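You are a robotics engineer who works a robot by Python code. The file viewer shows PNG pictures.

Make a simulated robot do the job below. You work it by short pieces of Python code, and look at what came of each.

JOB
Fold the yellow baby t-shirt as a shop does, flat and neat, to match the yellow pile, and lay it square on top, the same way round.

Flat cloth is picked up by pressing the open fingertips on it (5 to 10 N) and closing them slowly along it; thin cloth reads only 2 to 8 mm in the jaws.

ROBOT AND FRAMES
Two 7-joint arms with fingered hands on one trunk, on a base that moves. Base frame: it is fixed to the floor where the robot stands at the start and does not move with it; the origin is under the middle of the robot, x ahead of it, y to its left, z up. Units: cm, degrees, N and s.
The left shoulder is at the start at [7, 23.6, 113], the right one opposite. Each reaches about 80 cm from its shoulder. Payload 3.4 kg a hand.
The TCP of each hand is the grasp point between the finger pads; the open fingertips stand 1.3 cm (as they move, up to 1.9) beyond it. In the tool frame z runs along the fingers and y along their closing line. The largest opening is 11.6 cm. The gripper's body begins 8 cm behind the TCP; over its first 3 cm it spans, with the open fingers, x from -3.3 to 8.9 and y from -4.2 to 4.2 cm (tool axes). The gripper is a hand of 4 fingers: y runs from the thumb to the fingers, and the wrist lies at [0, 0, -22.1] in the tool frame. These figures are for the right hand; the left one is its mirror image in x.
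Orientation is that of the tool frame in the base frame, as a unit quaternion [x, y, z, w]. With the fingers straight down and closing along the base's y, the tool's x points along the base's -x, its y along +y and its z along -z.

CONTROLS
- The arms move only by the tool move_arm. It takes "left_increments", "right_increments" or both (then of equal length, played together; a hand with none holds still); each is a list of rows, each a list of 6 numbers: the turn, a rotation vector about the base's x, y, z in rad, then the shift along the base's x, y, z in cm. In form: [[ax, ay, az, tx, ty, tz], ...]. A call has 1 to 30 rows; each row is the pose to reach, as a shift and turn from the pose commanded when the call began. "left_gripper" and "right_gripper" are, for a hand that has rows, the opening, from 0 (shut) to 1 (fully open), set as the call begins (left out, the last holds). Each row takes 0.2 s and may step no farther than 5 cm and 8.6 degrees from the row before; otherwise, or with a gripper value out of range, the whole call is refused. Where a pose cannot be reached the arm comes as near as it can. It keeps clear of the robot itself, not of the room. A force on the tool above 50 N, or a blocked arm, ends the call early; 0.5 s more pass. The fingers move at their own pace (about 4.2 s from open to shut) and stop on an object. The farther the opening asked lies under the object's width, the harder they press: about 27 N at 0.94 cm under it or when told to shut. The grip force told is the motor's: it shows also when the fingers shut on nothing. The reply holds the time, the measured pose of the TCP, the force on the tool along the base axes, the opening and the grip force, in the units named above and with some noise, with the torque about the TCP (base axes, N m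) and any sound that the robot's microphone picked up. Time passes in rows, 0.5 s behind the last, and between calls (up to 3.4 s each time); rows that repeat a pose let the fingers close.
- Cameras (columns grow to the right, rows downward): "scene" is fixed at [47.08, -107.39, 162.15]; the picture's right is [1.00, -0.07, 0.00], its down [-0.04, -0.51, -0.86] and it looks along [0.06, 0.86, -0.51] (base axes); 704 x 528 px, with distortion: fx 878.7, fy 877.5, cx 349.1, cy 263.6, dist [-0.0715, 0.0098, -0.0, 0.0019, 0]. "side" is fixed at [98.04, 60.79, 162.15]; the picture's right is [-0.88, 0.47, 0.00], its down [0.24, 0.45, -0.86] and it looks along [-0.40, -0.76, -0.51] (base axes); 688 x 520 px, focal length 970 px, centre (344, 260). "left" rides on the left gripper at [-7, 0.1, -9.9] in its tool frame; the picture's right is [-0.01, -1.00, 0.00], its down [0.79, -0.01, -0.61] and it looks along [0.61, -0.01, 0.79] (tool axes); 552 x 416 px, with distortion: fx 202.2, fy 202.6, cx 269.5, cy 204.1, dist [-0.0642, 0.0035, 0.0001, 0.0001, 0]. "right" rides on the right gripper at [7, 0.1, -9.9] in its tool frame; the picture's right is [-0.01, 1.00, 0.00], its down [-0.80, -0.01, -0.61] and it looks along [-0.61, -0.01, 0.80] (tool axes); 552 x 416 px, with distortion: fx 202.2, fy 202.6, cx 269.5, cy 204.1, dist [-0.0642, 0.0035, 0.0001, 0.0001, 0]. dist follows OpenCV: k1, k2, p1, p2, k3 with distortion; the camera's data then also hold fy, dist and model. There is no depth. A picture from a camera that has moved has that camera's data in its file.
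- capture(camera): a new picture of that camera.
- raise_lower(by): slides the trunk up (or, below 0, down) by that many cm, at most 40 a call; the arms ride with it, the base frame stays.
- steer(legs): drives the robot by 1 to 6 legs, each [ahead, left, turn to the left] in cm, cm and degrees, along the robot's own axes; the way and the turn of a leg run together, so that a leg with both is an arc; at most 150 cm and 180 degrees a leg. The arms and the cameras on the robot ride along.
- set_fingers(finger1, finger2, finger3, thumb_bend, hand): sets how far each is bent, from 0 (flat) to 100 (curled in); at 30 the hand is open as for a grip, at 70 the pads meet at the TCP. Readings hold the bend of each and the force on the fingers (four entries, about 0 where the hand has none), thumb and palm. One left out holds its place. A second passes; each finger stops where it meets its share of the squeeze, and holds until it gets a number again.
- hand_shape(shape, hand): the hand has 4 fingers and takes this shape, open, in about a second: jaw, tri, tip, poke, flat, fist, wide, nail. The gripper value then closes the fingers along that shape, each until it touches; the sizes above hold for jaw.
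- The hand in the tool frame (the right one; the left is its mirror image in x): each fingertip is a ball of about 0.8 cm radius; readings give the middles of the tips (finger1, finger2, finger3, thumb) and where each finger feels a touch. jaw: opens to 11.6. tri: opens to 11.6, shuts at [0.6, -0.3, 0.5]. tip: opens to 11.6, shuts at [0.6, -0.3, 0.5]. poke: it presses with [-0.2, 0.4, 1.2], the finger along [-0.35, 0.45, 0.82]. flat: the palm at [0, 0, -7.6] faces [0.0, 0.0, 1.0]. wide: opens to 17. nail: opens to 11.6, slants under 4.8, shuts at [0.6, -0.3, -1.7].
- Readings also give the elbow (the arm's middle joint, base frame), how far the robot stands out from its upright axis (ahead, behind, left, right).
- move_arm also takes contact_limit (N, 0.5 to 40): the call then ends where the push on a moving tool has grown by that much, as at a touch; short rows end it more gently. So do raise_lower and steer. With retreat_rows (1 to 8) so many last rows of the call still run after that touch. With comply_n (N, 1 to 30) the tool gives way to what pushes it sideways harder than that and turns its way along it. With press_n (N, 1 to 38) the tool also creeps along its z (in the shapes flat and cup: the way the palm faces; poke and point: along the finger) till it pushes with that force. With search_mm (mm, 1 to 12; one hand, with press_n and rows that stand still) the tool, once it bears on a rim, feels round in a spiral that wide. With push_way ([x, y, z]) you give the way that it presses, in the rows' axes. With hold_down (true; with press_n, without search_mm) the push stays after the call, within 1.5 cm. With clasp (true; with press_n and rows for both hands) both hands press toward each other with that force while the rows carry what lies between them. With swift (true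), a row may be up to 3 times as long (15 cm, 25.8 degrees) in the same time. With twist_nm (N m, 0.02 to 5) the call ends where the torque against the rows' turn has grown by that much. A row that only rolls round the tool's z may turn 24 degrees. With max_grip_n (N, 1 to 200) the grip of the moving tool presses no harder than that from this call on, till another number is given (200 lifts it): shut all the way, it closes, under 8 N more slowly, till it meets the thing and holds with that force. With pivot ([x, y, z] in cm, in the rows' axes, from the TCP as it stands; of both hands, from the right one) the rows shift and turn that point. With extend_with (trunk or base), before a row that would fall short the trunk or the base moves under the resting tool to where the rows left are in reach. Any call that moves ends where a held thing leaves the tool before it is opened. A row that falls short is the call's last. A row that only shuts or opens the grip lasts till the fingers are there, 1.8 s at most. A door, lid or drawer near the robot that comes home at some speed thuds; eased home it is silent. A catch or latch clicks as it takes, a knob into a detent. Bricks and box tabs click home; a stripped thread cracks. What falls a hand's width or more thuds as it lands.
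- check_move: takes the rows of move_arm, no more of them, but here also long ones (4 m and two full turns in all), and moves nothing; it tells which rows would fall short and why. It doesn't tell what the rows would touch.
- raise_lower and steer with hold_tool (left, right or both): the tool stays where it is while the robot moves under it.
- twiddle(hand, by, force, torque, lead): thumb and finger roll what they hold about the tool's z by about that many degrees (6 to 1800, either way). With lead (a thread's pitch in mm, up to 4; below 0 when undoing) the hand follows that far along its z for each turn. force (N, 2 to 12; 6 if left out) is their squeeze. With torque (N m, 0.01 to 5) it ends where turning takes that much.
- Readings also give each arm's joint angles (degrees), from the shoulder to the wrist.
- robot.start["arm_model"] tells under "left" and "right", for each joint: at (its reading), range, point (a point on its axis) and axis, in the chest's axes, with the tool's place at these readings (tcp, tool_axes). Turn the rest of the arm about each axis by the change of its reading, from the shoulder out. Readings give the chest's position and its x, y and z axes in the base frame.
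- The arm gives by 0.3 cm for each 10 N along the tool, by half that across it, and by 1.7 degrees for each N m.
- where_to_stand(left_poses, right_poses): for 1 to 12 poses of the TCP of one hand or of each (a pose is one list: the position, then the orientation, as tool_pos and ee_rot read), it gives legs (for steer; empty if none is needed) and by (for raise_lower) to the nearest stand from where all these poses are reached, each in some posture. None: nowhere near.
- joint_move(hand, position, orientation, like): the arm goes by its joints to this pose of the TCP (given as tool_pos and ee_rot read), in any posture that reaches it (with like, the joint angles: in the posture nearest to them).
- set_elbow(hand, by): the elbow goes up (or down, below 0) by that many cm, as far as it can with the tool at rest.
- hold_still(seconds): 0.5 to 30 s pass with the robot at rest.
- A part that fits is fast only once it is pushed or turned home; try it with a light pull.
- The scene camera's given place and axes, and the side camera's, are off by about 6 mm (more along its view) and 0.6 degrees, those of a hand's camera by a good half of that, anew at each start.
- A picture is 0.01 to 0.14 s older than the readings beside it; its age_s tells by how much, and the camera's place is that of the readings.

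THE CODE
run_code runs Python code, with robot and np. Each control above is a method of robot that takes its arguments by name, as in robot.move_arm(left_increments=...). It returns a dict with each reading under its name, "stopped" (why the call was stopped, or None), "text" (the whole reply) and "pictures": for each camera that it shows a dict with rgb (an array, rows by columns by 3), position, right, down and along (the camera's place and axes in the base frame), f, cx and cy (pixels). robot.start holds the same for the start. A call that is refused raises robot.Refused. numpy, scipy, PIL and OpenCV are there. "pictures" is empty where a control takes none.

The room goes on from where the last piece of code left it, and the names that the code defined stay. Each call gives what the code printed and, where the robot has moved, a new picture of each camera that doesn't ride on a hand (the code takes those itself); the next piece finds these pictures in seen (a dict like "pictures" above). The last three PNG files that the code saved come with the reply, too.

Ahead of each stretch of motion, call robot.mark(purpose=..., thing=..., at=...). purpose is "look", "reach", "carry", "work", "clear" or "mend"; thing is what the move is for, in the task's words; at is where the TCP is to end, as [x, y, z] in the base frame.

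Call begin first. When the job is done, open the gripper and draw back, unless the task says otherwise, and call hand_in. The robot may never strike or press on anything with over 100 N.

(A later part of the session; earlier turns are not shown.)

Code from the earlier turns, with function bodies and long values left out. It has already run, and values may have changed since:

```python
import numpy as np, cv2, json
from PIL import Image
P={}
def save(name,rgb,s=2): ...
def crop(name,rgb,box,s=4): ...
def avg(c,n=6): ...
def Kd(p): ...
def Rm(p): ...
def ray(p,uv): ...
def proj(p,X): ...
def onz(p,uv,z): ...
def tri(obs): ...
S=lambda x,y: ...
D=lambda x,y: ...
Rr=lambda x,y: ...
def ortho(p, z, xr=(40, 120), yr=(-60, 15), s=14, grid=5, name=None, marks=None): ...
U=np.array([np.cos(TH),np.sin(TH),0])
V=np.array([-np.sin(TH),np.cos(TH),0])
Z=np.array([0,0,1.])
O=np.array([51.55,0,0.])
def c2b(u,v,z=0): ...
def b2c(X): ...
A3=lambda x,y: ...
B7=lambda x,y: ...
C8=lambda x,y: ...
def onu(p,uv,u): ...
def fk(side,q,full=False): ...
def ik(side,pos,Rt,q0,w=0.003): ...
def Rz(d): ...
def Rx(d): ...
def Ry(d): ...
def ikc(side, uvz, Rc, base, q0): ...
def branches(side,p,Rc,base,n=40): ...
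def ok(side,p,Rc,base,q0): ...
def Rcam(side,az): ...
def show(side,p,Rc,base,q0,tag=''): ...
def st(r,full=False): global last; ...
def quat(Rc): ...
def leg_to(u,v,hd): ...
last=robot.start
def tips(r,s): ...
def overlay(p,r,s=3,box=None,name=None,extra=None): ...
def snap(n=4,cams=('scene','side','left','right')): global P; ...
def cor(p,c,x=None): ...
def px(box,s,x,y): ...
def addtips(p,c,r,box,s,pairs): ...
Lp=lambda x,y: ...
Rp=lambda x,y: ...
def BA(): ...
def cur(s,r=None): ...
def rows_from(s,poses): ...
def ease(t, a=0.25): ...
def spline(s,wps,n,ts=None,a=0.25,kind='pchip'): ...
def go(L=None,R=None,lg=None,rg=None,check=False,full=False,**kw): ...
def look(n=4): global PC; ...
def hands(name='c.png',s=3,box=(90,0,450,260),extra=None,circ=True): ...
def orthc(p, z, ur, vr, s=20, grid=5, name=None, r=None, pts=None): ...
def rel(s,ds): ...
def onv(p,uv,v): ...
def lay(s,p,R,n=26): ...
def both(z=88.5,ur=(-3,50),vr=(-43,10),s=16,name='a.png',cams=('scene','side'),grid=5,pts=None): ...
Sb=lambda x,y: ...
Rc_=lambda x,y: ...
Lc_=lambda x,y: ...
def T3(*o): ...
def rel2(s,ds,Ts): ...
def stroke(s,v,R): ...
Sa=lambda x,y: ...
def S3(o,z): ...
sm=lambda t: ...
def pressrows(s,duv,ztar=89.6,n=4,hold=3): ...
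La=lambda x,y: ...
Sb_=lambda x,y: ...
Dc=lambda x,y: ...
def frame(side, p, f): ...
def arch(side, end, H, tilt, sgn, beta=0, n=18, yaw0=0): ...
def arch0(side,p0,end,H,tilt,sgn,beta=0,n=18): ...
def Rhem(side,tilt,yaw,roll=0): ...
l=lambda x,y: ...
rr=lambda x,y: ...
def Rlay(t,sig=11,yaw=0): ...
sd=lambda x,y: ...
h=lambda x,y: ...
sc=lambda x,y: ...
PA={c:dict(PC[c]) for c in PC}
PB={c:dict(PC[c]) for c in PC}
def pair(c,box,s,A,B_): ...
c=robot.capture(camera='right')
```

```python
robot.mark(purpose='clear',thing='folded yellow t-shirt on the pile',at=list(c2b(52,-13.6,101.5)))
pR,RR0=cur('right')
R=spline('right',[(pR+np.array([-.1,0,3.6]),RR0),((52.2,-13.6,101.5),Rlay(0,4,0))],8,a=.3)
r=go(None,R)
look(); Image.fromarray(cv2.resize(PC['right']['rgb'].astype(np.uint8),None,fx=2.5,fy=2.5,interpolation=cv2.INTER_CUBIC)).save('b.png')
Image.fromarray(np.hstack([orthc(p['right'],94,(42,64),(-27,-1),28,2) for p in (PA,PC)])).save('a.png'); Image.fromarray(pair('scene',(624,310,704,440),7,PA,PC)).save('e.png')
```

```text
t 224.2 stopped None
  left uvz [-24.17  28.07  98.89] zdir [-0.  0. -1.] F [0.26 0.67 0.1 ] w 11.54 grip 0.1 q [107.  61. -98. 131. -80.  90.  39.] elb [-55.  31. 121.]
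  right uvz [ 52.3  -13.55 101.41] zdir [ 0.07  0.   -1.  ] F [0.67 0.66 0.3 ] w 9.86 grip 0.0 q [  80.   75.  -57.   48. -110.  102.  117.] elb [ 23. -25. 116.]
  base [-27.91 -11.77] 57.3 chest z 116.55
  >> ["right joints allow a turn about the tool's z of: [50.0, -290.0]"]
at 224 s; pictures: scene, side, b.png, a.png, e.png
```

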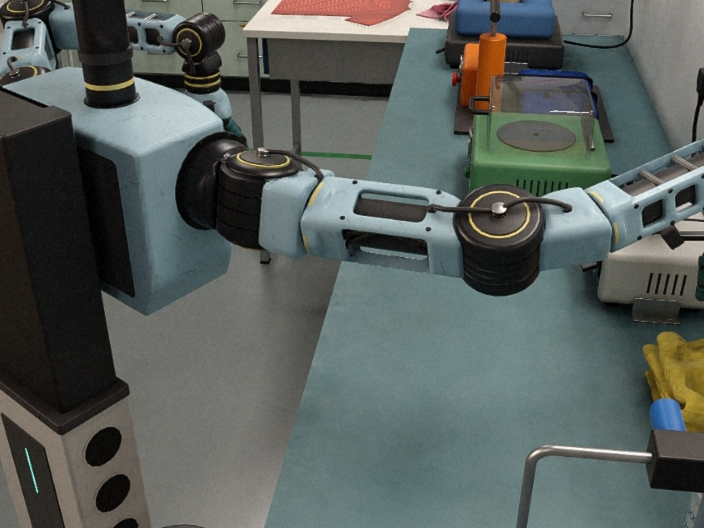

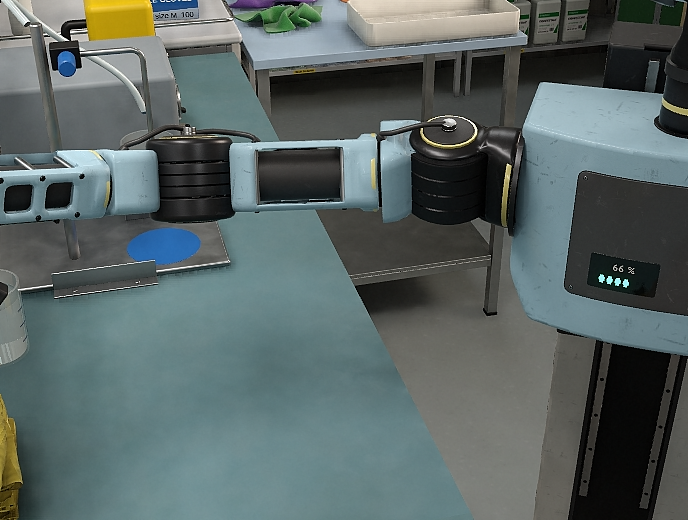

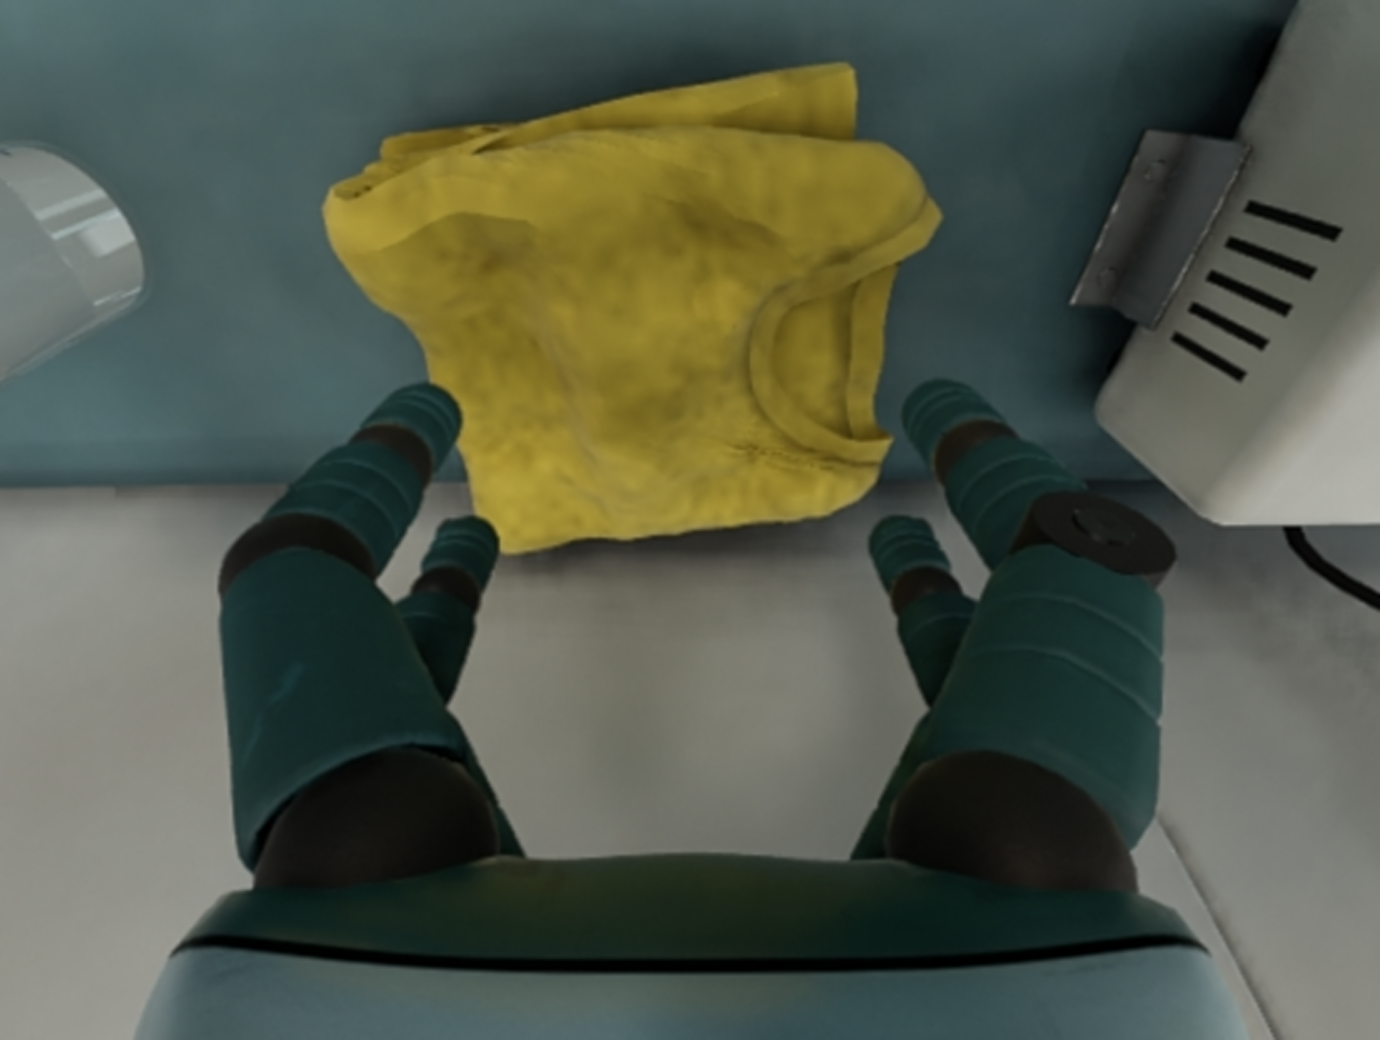

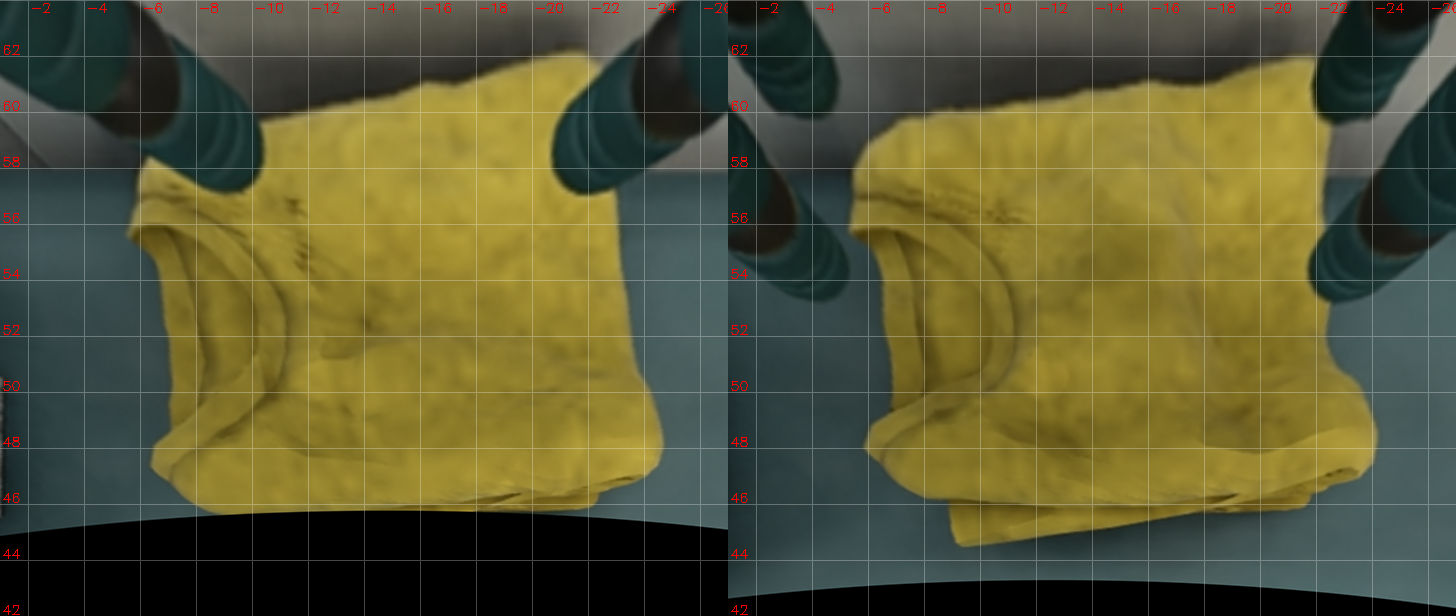

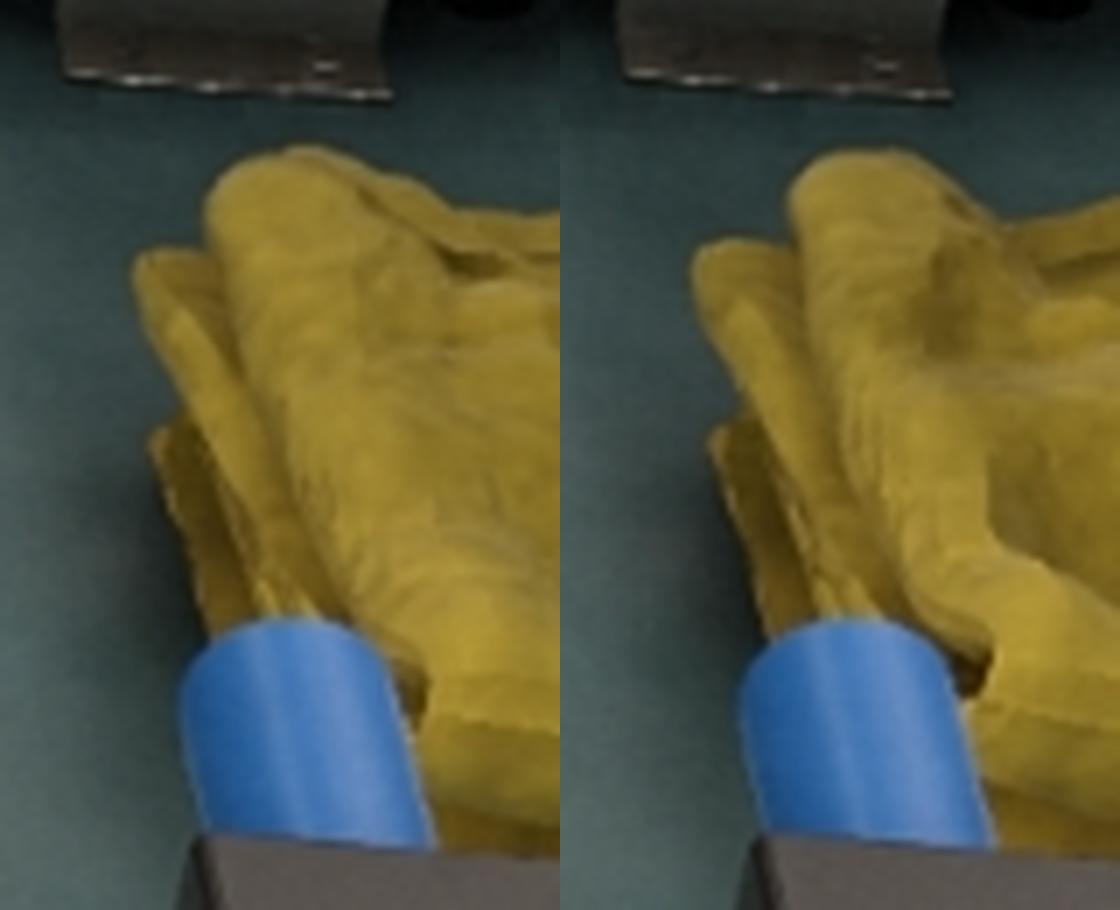

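```python
robot.mark(purpose='reach',thing='folded yellow t-shirt, near side',at=list(c2b(41.2,-11.6,92.9)))
NR=Rlay(0,0,4)
R=spline('right',[((45,-12.3,100),Rlay(0,1,2)),((41.4,-11.7,96),NR),((41.2,-11.6,92.9),NR)],13,a=.3)
c=robot.check_move(right_increments=rows_from('right',R)); print(c['text'])
PD={c_:dict(PC[c_]) for c_ in PC}
if c['text'].startswith('every row'):
    r=go(None,R,rg=.3)
    look(); print(b2c(tips(last,'right'))); Image.fromarray(cv2.resize(PC['right']['rgb'].astype(np.uint8),None,fx=2.5,fy=2.5,interpolation=cv2.INTER_CUBIC)).save('b.png')
    crop('e.png',P['scene']['rgb'],(584,290,704,440),7); PE={c_:dict(PC[c_]) for c_ in PC}
```

```text
every row is in reach
right fingertips at the last pose, as now bent (base frame): [[88.2, -14.4, 92.4], [92.0, -14.9, 92.5], [90.3, -26.1, 92.4], [86.5, -25.6, 92.4]]
t 227.1 stopped None
  left uvz [-24.18  28.06  98.89] zdir [-0.  0. -1.] F [ 0.21  0.46 -0.1 ] w 11.54 grip 0.0 q [107.  61. -98. 131. -80.  90.  39.] elb [-55.  31. 121.]
  right uvz [ 41.13 -11.61  92.97] zdir [-0. -0. -1.] F [ 1.06 -0.17  0.7 ] w 3.4 grip 0.0 q [ 61.  95. -66.  88. -87.  86. 137.] elb [ 20. -33. 118.]
  base [-27.91 -11.77] 57.3 chest z 116.55
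  >> ["right joints allow a turn about the tool's z of: [30.0, -300.0]"]
[[ 39.06  -9.22  92.55]
 [ 42.81  -8.89  92.5 ]
 [ 43.2  -14.05  92.39]
 [ 39.4  -14.34  92.52]]
at 227 s; pictures: scene, side, b.png, e.png
```

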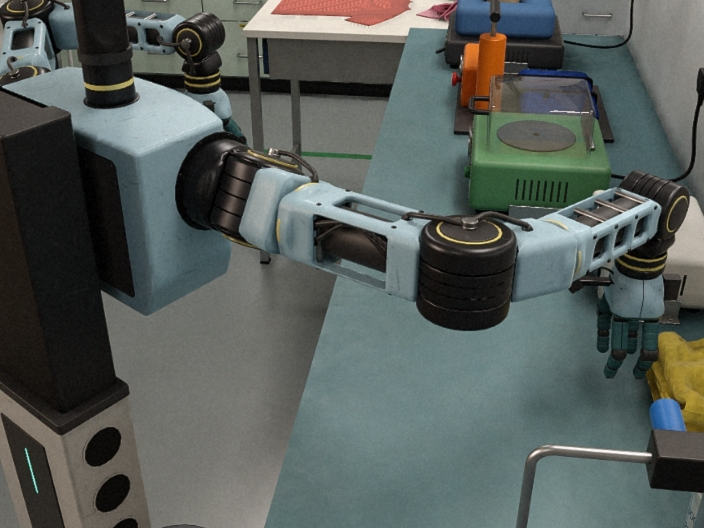

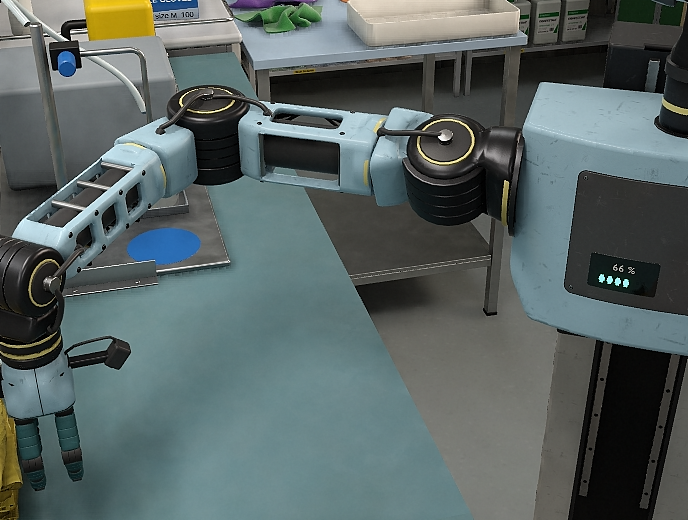

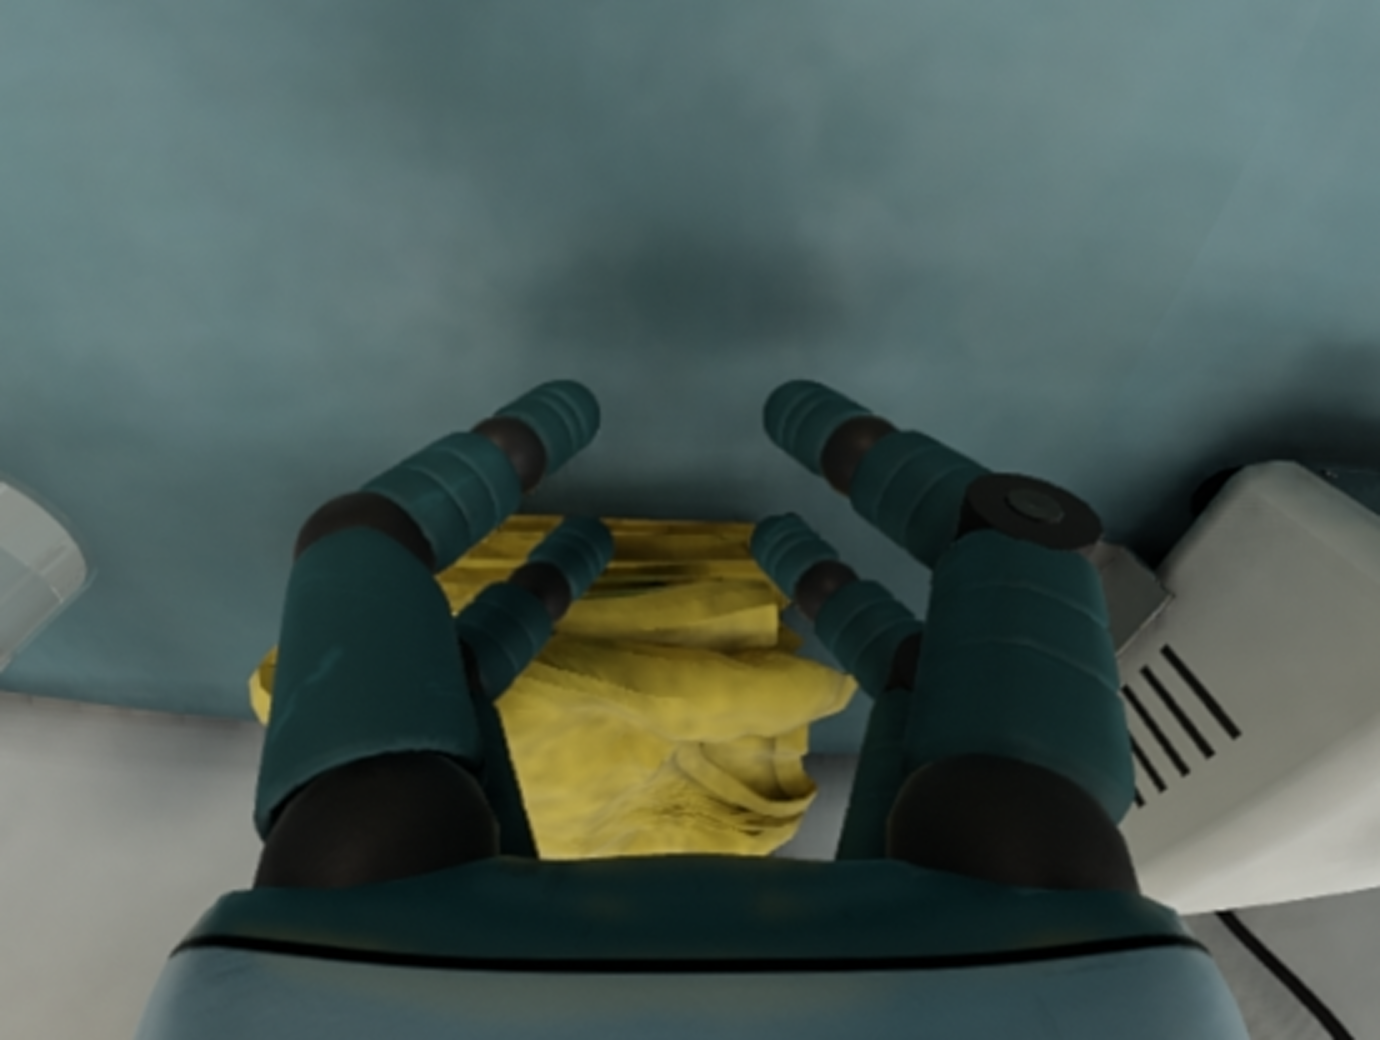

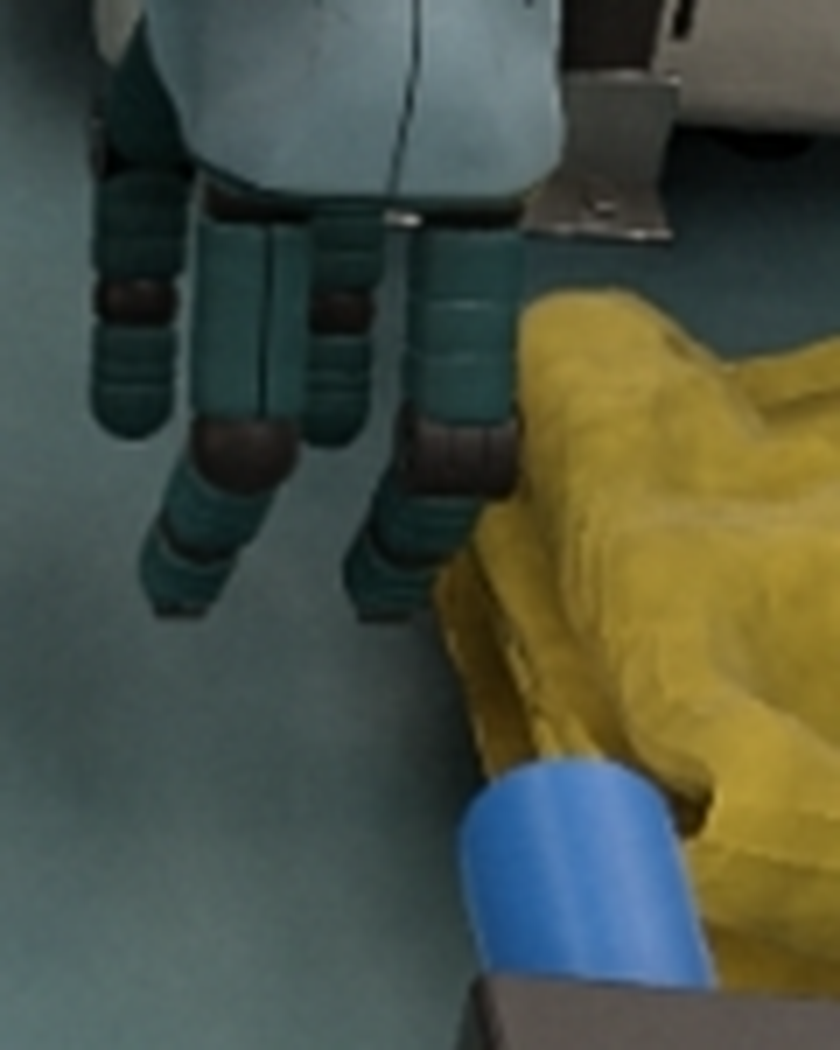

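```python
hp=lambda Pp,x,y:(Pp['right'],(x/2.5-.3,y/2.5-.3))
for n_,a,b in [('hem corner',(848,63),(772,603)),('near collar tip',(941,217),(856,682)),('far collar tip',(893,439),(816,790)),('neckline',(752,355),(675,758)),('near fold corner',(325,205),(250,683)),('near shoulder',(880,145),(805,657))]:
    print(n_,T3(hp(PD,*a),hp(PE,*b)))
```

```text
hem corner (array([44.47, -9.03, 93.15]), [0.04, 0.04])
near collar tip (array([48.23, -5.44, 92.96]), [0.06, 0.06])
far collar tip (array([56.66, -4.64, 92.69]), [0.03, 0.03])
neckline (array([ 52.62, -11.03,  93.43]), [0.03, 0.03])
near fold corner (array([ 47.32, -23.45,  94.7 ]), [0.0, 0.0])
near shoulder (array([46.31, -7.82, 93.47]), [0.09, 0.09])
at 227 s; pictures: none, as the robot has not moved
```

```python
robot.mark(purpose='work',thing='folded yellow t-shirt, nudge it square on the pile',at=list(c2b(44.4,-12.2,93.1)))
R=spline('right',[((41.7,-12.6,93.15),Rlay(0,0,5)),((44.4,-12.2,93.1),Rlay(0,0,1))],10,a=.25)
r=go(None,R)
look(); print(b2c(tips(last,'right'))); Image.fromarray(cv2.resize(PC['right']['rgb'].astype(np.uint8),None,fx=2.5,fy=2.5,interpolation=cv2.INTER_CUBIC)).save('b.png')
crop('e.png',P['scene']['rgb'],(584,290,704,440),7)
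```

```text
t 229.6 stopped None
  left uvz [-24.19  28.06  98.89] zdir [-0.  0. -1.] F [ 0.21  0.46 -0.1 ] w 11.54 grip 0.1 q [107.  61. -98. 131. -80.  90.  39.] elb [-55.  31. 121.]
  right uvz [ 44.37 -12.18  93.09] zdir [ 0.    0.01 -1.  ] F [-0.31  0.03  1.  ] w 3.4 grip 0.0 q [ 62.  91. -64.  78. -89.  87. 134.] elb [ 21. -32. 117.]
  base [-27.91 -11.77] 57.3 chest z 116.55
  >> ["right joints allow a turn about the tool's z of: [30.0, -300.0]"]
[[ 42.43  -9.67  92.68]
 [ 46.19  -9.54  92.66]
 [ 46.31 -14.71  92.5 ]
 [ 42.5  -14.8   92.6 ]]
at 230 s; pictures: scene, side, b.png, e.png
```

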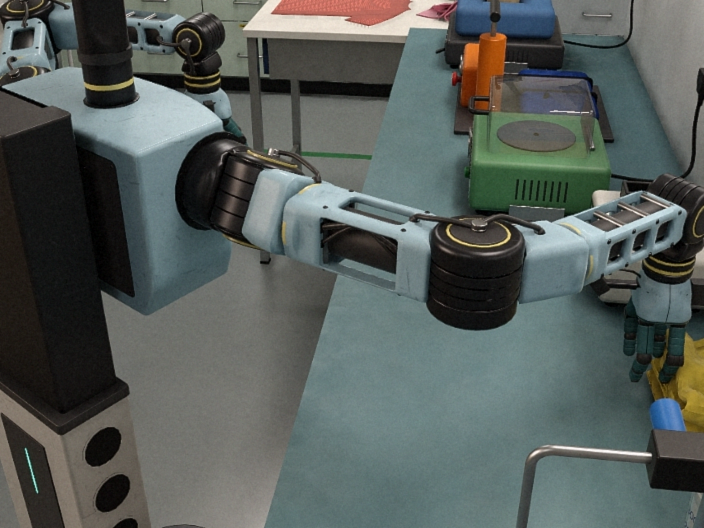

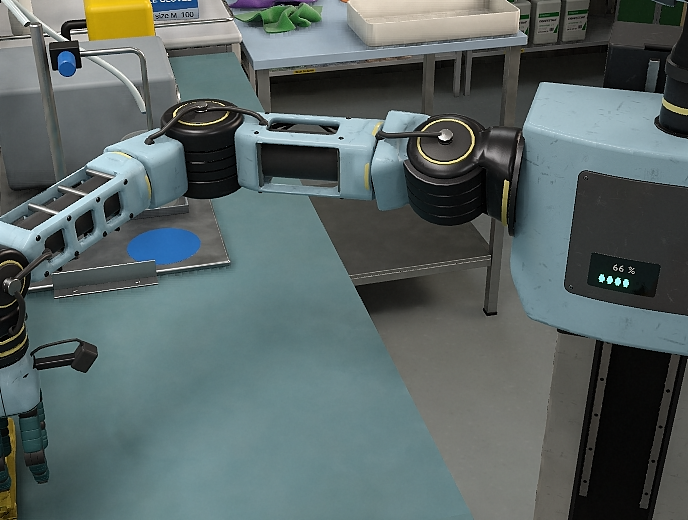

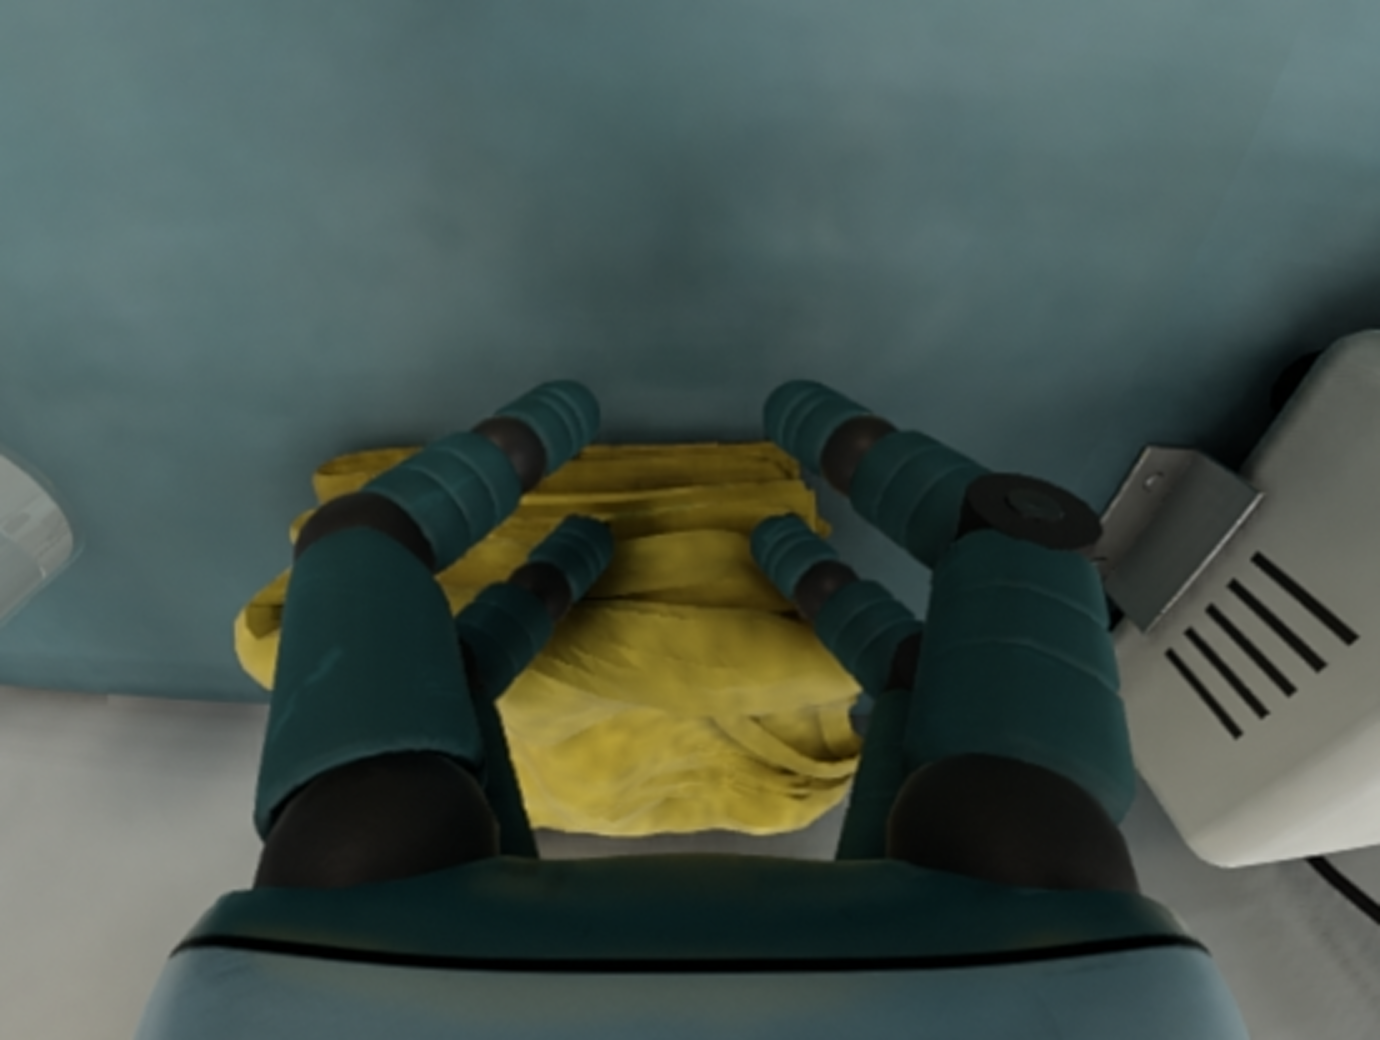

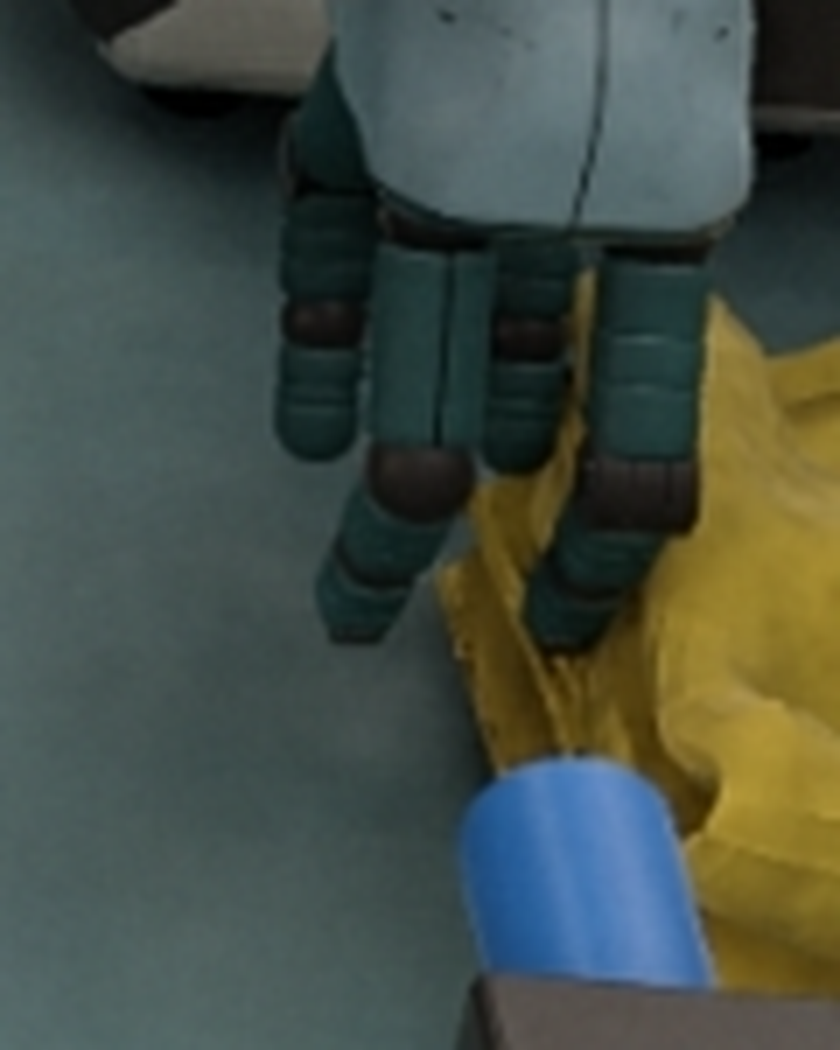

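```python
robot.mark(purpose='reach',thing='folded yellow t-shirt, pat it flat',at=list(c2b(49.5,-14,100)))
R=spline('right',[((43.2,-12.2,93.4),Rlay(0,0,1)),((43,-12.6,96.5),Rlay(0,0,1)),((46,-13.5,99.6),Rlay(0,0,0)),((49.6,-14,100.2),Rlay(0,0,0))],14,a=.25)
r=go(None,R,rg=1)
look(); Image.fromarray(cv2.resize(PC['right']['rgb'].astype(np.uint8),None,fx=2.5,fy=2.5,interpolation=cv2.INTER_CUBIC)).save('b.png')
Image.fromarray(np.hstack([orthc(p['right'],93.6,(42,64),(-27,-1),28,2) for p in (PD,PC)])).save('a.png'); Image.fromarray(pair('scene',(624,310,704,440),7,PD,PC)).save('e.png'); PF={c_:dict(PC[c_]) for c_ in PC}
```

```text
t 232.9 stopped None
  left uvz [-24.18  28.06  98.89] zdir [-0.  0. -1.] F [0.33 0.38 0.  ] w 11.54 grip 0.0 q [107.  61. -98. 131. -80.  90.  39.] elb [-55.  31. 121.]
  right uvz [ 49.67 -13.99 100.19] zdir [-0. -0. -1.] F [0.3  0.48 0.2 ] w 11.57 grip 0.1 q [  72.   79.  -53.   55. -104.  104.  121.] elb [ 22. -27. 116.]
  base [-27.91 -11.77] 57.3 chest z 116.55
  >> ["right joints allow a turn about the tool's z of: [50.0, -290.0]"]
at 233 s; pictures: scene, side, b.png, a.png, e.png
```

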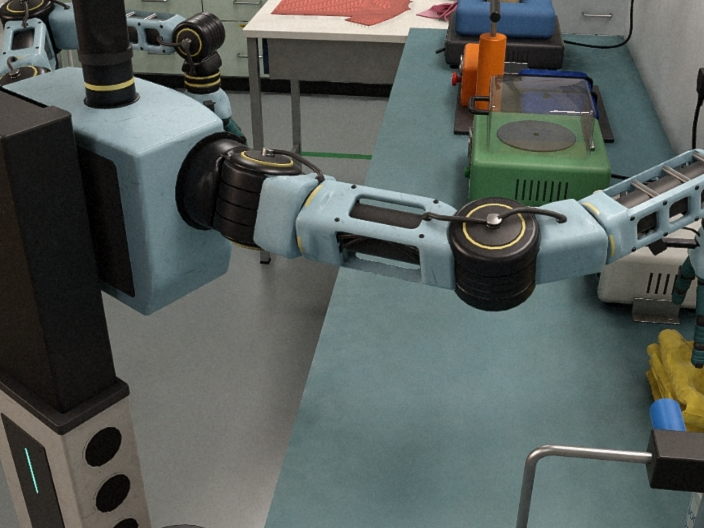

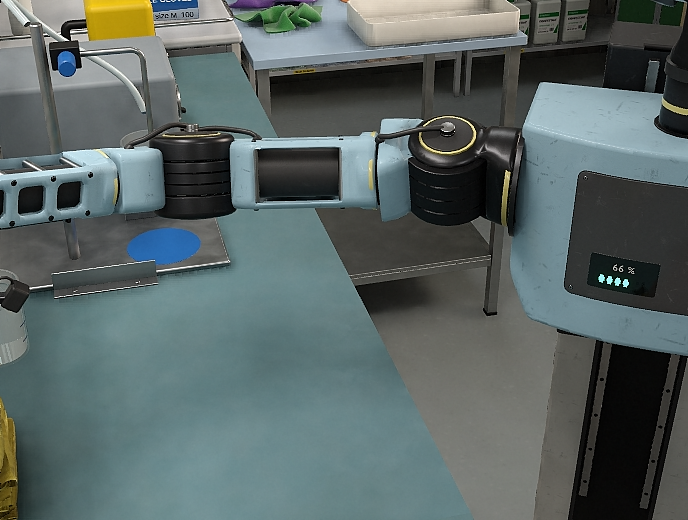

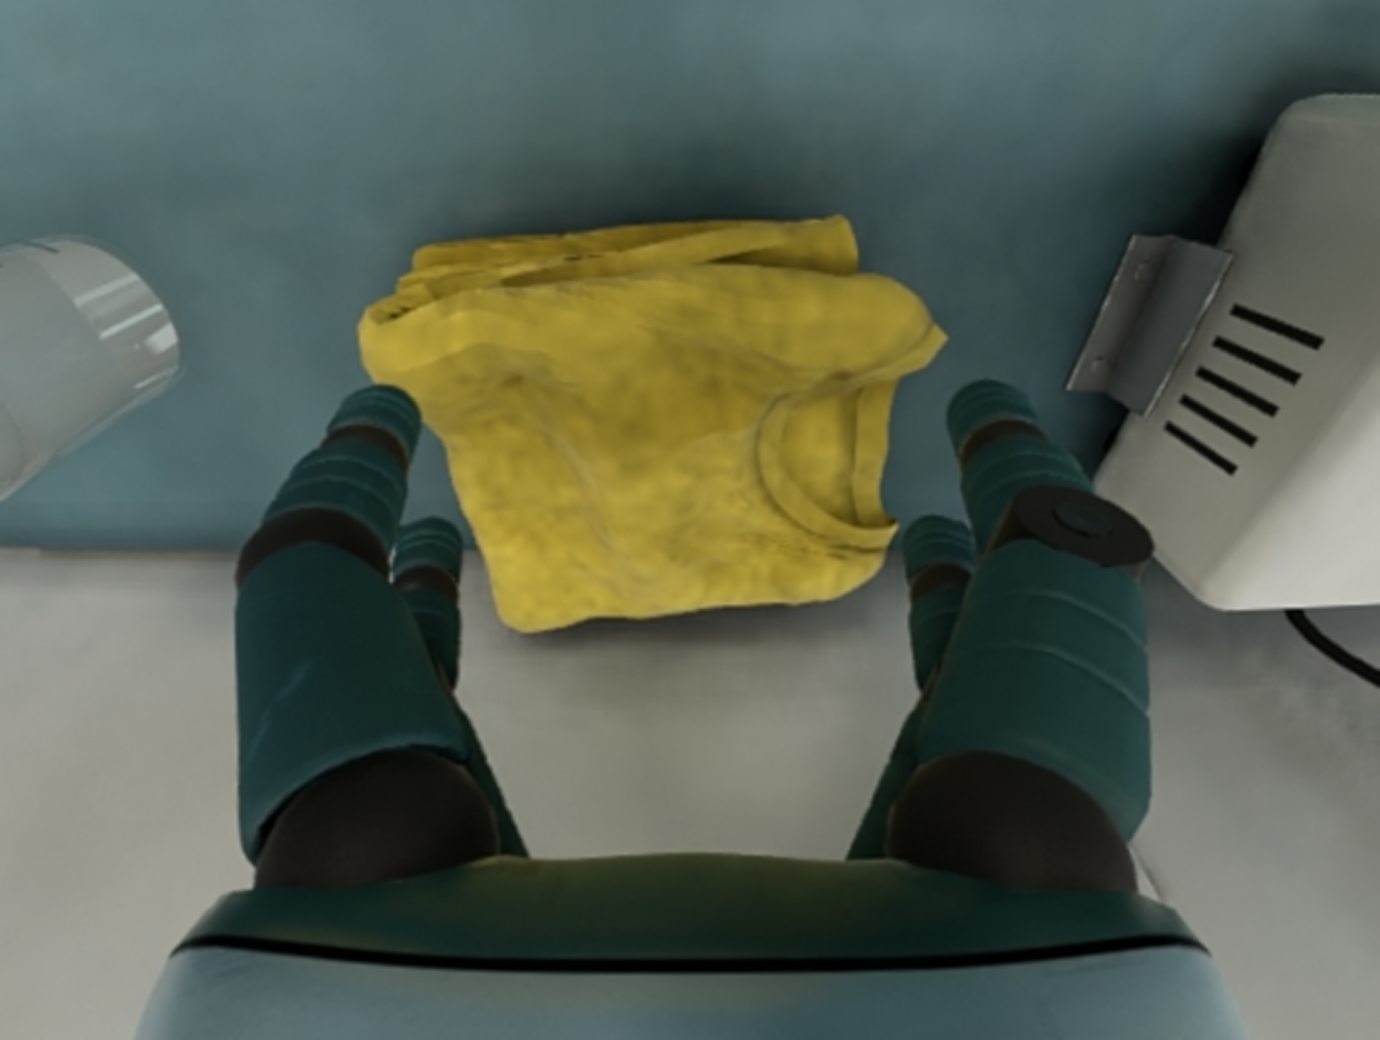

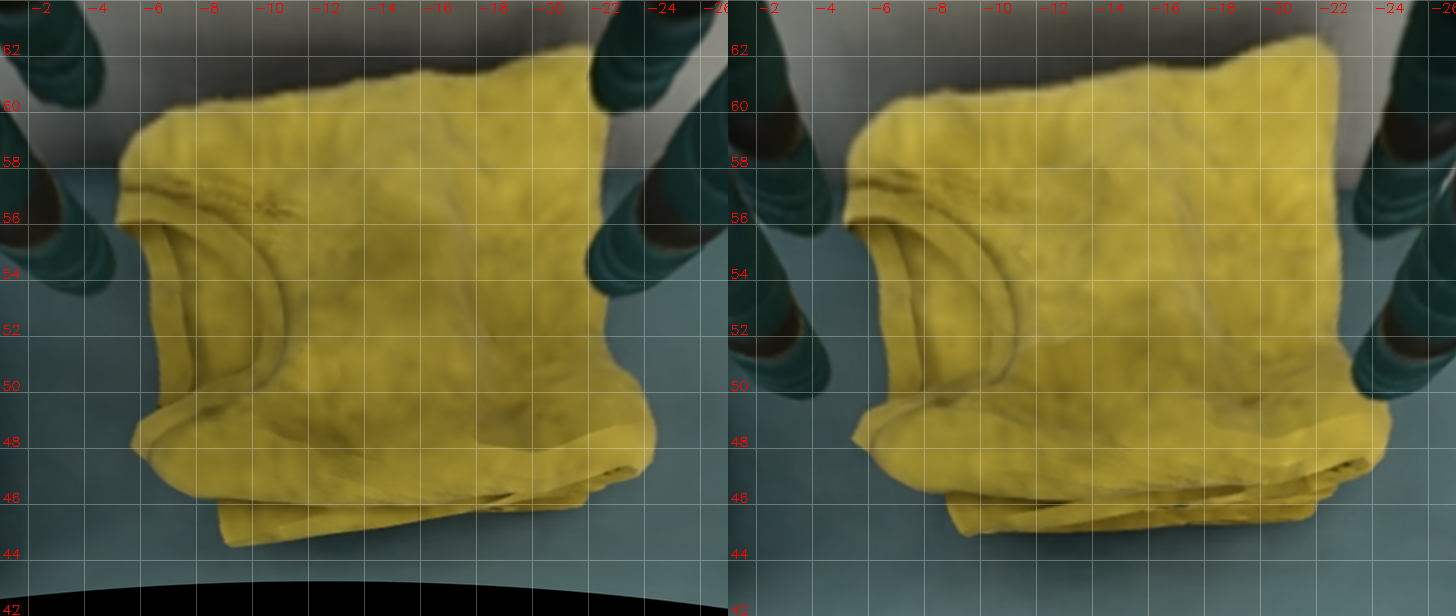

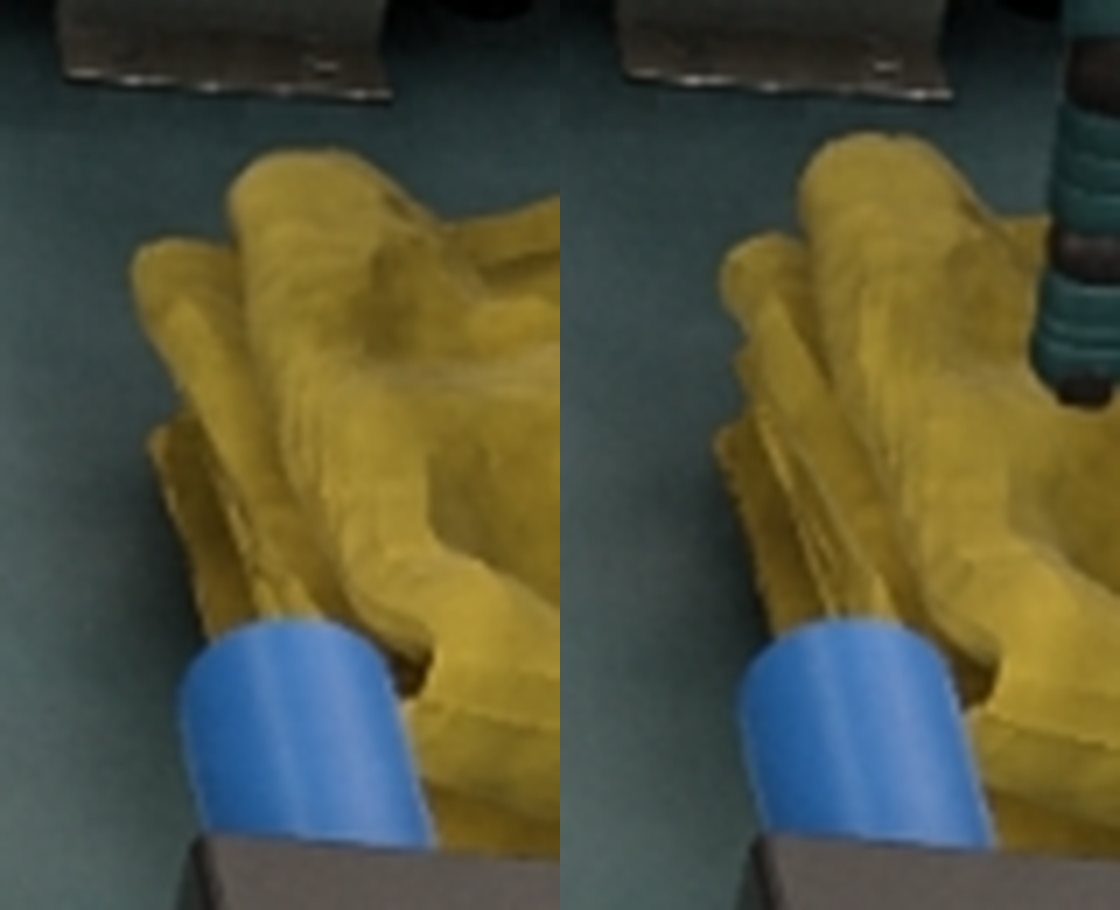

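```python
from scipy import ndimage as ndi
def raw_orth(p,z,ur,vr,s):
    us=np.arange(ur[1],ur[0],-1/s); vs=np.arange(vr[1],vr[0],-1/s); Vv,Uu=np.meshgrid(vs,us); W=O+Uu[...,None]*U+Vv[...,None]*V+z*Z
    uv=proj(p,W).reshape(Uu.shape+(2,)).astype(np.float32)
    return cv2.remap(np.asarray(p['rgb']).astype(np.float32),uv[...,0],uv[...,1],cv2.INTER_CUBIC)
def hmap(views,ur=(43,64),vr=(-26,-2),s=10,zs=np.arange(91,97,.1),win=9):
    C=[]
    for z in zs:
        I=[raw_orth(p,z,ur,vr,s) for p in views]; G=[np.log(i[...,:2].mean(2).clip(5)) for i in I]; G=[ndi.gaussian_filter(g,.6)-ndi.gaussian_filter(g,4) for g in G]
        c=0
        for a in range(len(G)):
            for b in range(a):
                f=lambda x:ndi.gaussian_filter(x,win); A_=np.tanh(G[a]/.03);B_=np.tanh(G[b]/.03)
                c=c+f(A_*B_)/np.sqrt(f(A_**2)*f(B_**2)+1e-9)
        C.append(c)
    C=np.array(C); return zs[C.argmax(0)],C.max(0)
H,Q=hmap([PD['right'],PF['right']])
np.set_printoptions(linewidth=220)
print('v    ',np.arange(-5,-25,-1.5))
for u in np.arange(61,45,-1.5): print(u,np.array([H[int((64-u)*10),int((-2-v)*10)] for v in np.arange(-5,-25,-1.5)]).round(1),' q',np.array([Q[int((64-u)*10),int((-2-v)*10)] for v in np.arange(-6.5,-23,-3)]).round(1))
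```

```text
v     [ -5.   -6.5  -8.   -9.5 -11.  -12.5 -14.  -15.5 -17.  -18.5 -20.  -21.5 -23.  -24.5]
61.0 [92.6 93.5 94.2 94.2 93.8 93.8 93.9 94.5 94.8 94.9 95.  94.8 91.1 91. ]  q [0.3 0.7 0.8 0.8 0.9 0.3]
59.5 [93.1 94.  94.8 94.9 94.2 94.1 94.5 94.7 94.8 95.  95.1 93.1 92.2 91. ]  q [0.6 0.9 0.9 0.9 0.9 0.6]
58.0 [93.5 94.4 95.3 95.3 94.9 94.9 95.  95.2 95.1 95.2 95.2 94.3 93.7 91. ]  q [0.8 0.9 0.9 0.9 0.9 0.6]
56.5 [91.  94.3 94.8 92.9 95.4 95.5 95.5 95.5 95.3 95.3 96.  95.6 95.  92.2]  q [0.8 0.7 0.8 0.8 0.7 0.5]
55.0 [91.  91.9 92.9 93.  93.6 94.8 94.5 95.4 95.1 94.4 96.9 96.9 96.5 91. ]  q [0.9 0.9 0.6 0.5 0.5 0.4]
53.5 [91.  92.1 92.6 93.2 93.9 94.7 94.8 94.8 95.1 94.8 93.2 92.6 91.9 91.3]  q [1.  0.9 0.7 0.6 0.4 0.1]
52.0 [91.8 92.9 93.6 94.3 93.9 95.  95.4 95.5 95.6 94.8 94.1 94.1 93.5 91.3]  q [0.9 0.8 0.6 0.6 0.2 0.4]
50.5 [93.  94.2 95.4 96.7 94.4 94.6 94.8 96.1 96.2 95.2 96.9 94.7 93.5 91.8]  q [0.8 0.6 0.4 0.4 0.1 0.4]
49.0 [93.5 94.9 95.4 95.6 95.5 95.7 95.7 96.2 96.9 96.2 96.9 95.6 94.4 92.7]  q [0.7 0.4 0.5 0.4 0.2 0.4]
47.5 [92.8 94.9 95.6 95.9 96.2 96.6 96.3 96.6 96.9 96.9 96.3 95.6 94.6 93.9]  q [0.7 0.7 0.6 0.5 0.4 0.5]
46.0 [92.  94.4 95.2 95.7 95.2 95.1 95.6 91.3 91.  91.  91.  91.  94.6 93.9]  q [0.7 0.8 0.7 0.4 0.4 0.4]
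at 233 s; pictures: none, as the robot has not moved
```

```python
robot.mark(purpose='work',thing='folded yellow t-shirt, pat it flat',at=list(c2b(49.4,-14.6,93.2)))
TR=Rlay(0,0,1.5)
R=spline('right',[((49.4,-14.6,96.8),TR),((49.4,-14.6,93.5),TR)],8,ts=[0,.45,1])
r=go(None,R)
r=go(None,rel('right',[(0,0,0)]*8),press_n=11)
look(); print(b2c(tips(last,'right'))); Image.fromarray(cv2.resize(PC['right']['rgb'].astype(np.uint8),None,fx=2,fy=2,interpolation=cv2.INTER_CUBIC)).save('b.png'); Image.fromarray(pair('scene',(624,310,704,440),7,PF,PC)).save('e.png')
```

```text
t 234.9 stopped None
  left uvz [-24.18  28.07  98.89] zdir [-0.  0. -1.] F [ 0.01  0.41 -0.1 ] w 11.54 grip 0.0 q [107.  61. -98. 131. -80.  90.  39.] elb [-55.  31. 121.]
  right uvz [ 49.37 -14.61  93.53] zdir [ 0. -0. -1.] F [0.38 0.6  1.6 ] w 11.57 grip 0.1 q [ 61.  83. -57.  58. -96.  92. 121.] elb [ 22. -28. 115.]
  base [-27.91 -11.77] 57.3 chest z 116.56
  >> ["right joints allow a turn about the tool's z of: [50.0, -290.0]"]
t 236.9 stopped None
  left uvz [-24.19  28.08  98.88] zdir [-0.  0. -1.] F [ 0.33  0.38 -0.1 ] w 11.54 grip 0.0 q [107.  61. -98. 131. -80.  90.  39.] elb [-55.  31. 121.]
  right uvz [ 49.35 -14.59  92.44] zdir [ 0.   -0.01 -1.  ] F [0.29 0.06 3.  ] w 11.56 grip 0.1 q [ 60.  82. -58.  58. -95.  90. 121.] elb [ 22. -28. 115.]
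  base [-27.91 -11.77] 57.3 chest z 116.55
  >> ["right joints allow a turn about the tool's z of: [50.0, -290.0]"]
[[ 47.28  -8.08  91.94]
 [ 51.08  -8.    92.05]
 [ 51.45 -21.09  92.08]
 [ 47.67 -21.23  92.04]]
at 237 s; pictures: scene, side, b.png, e.png
```

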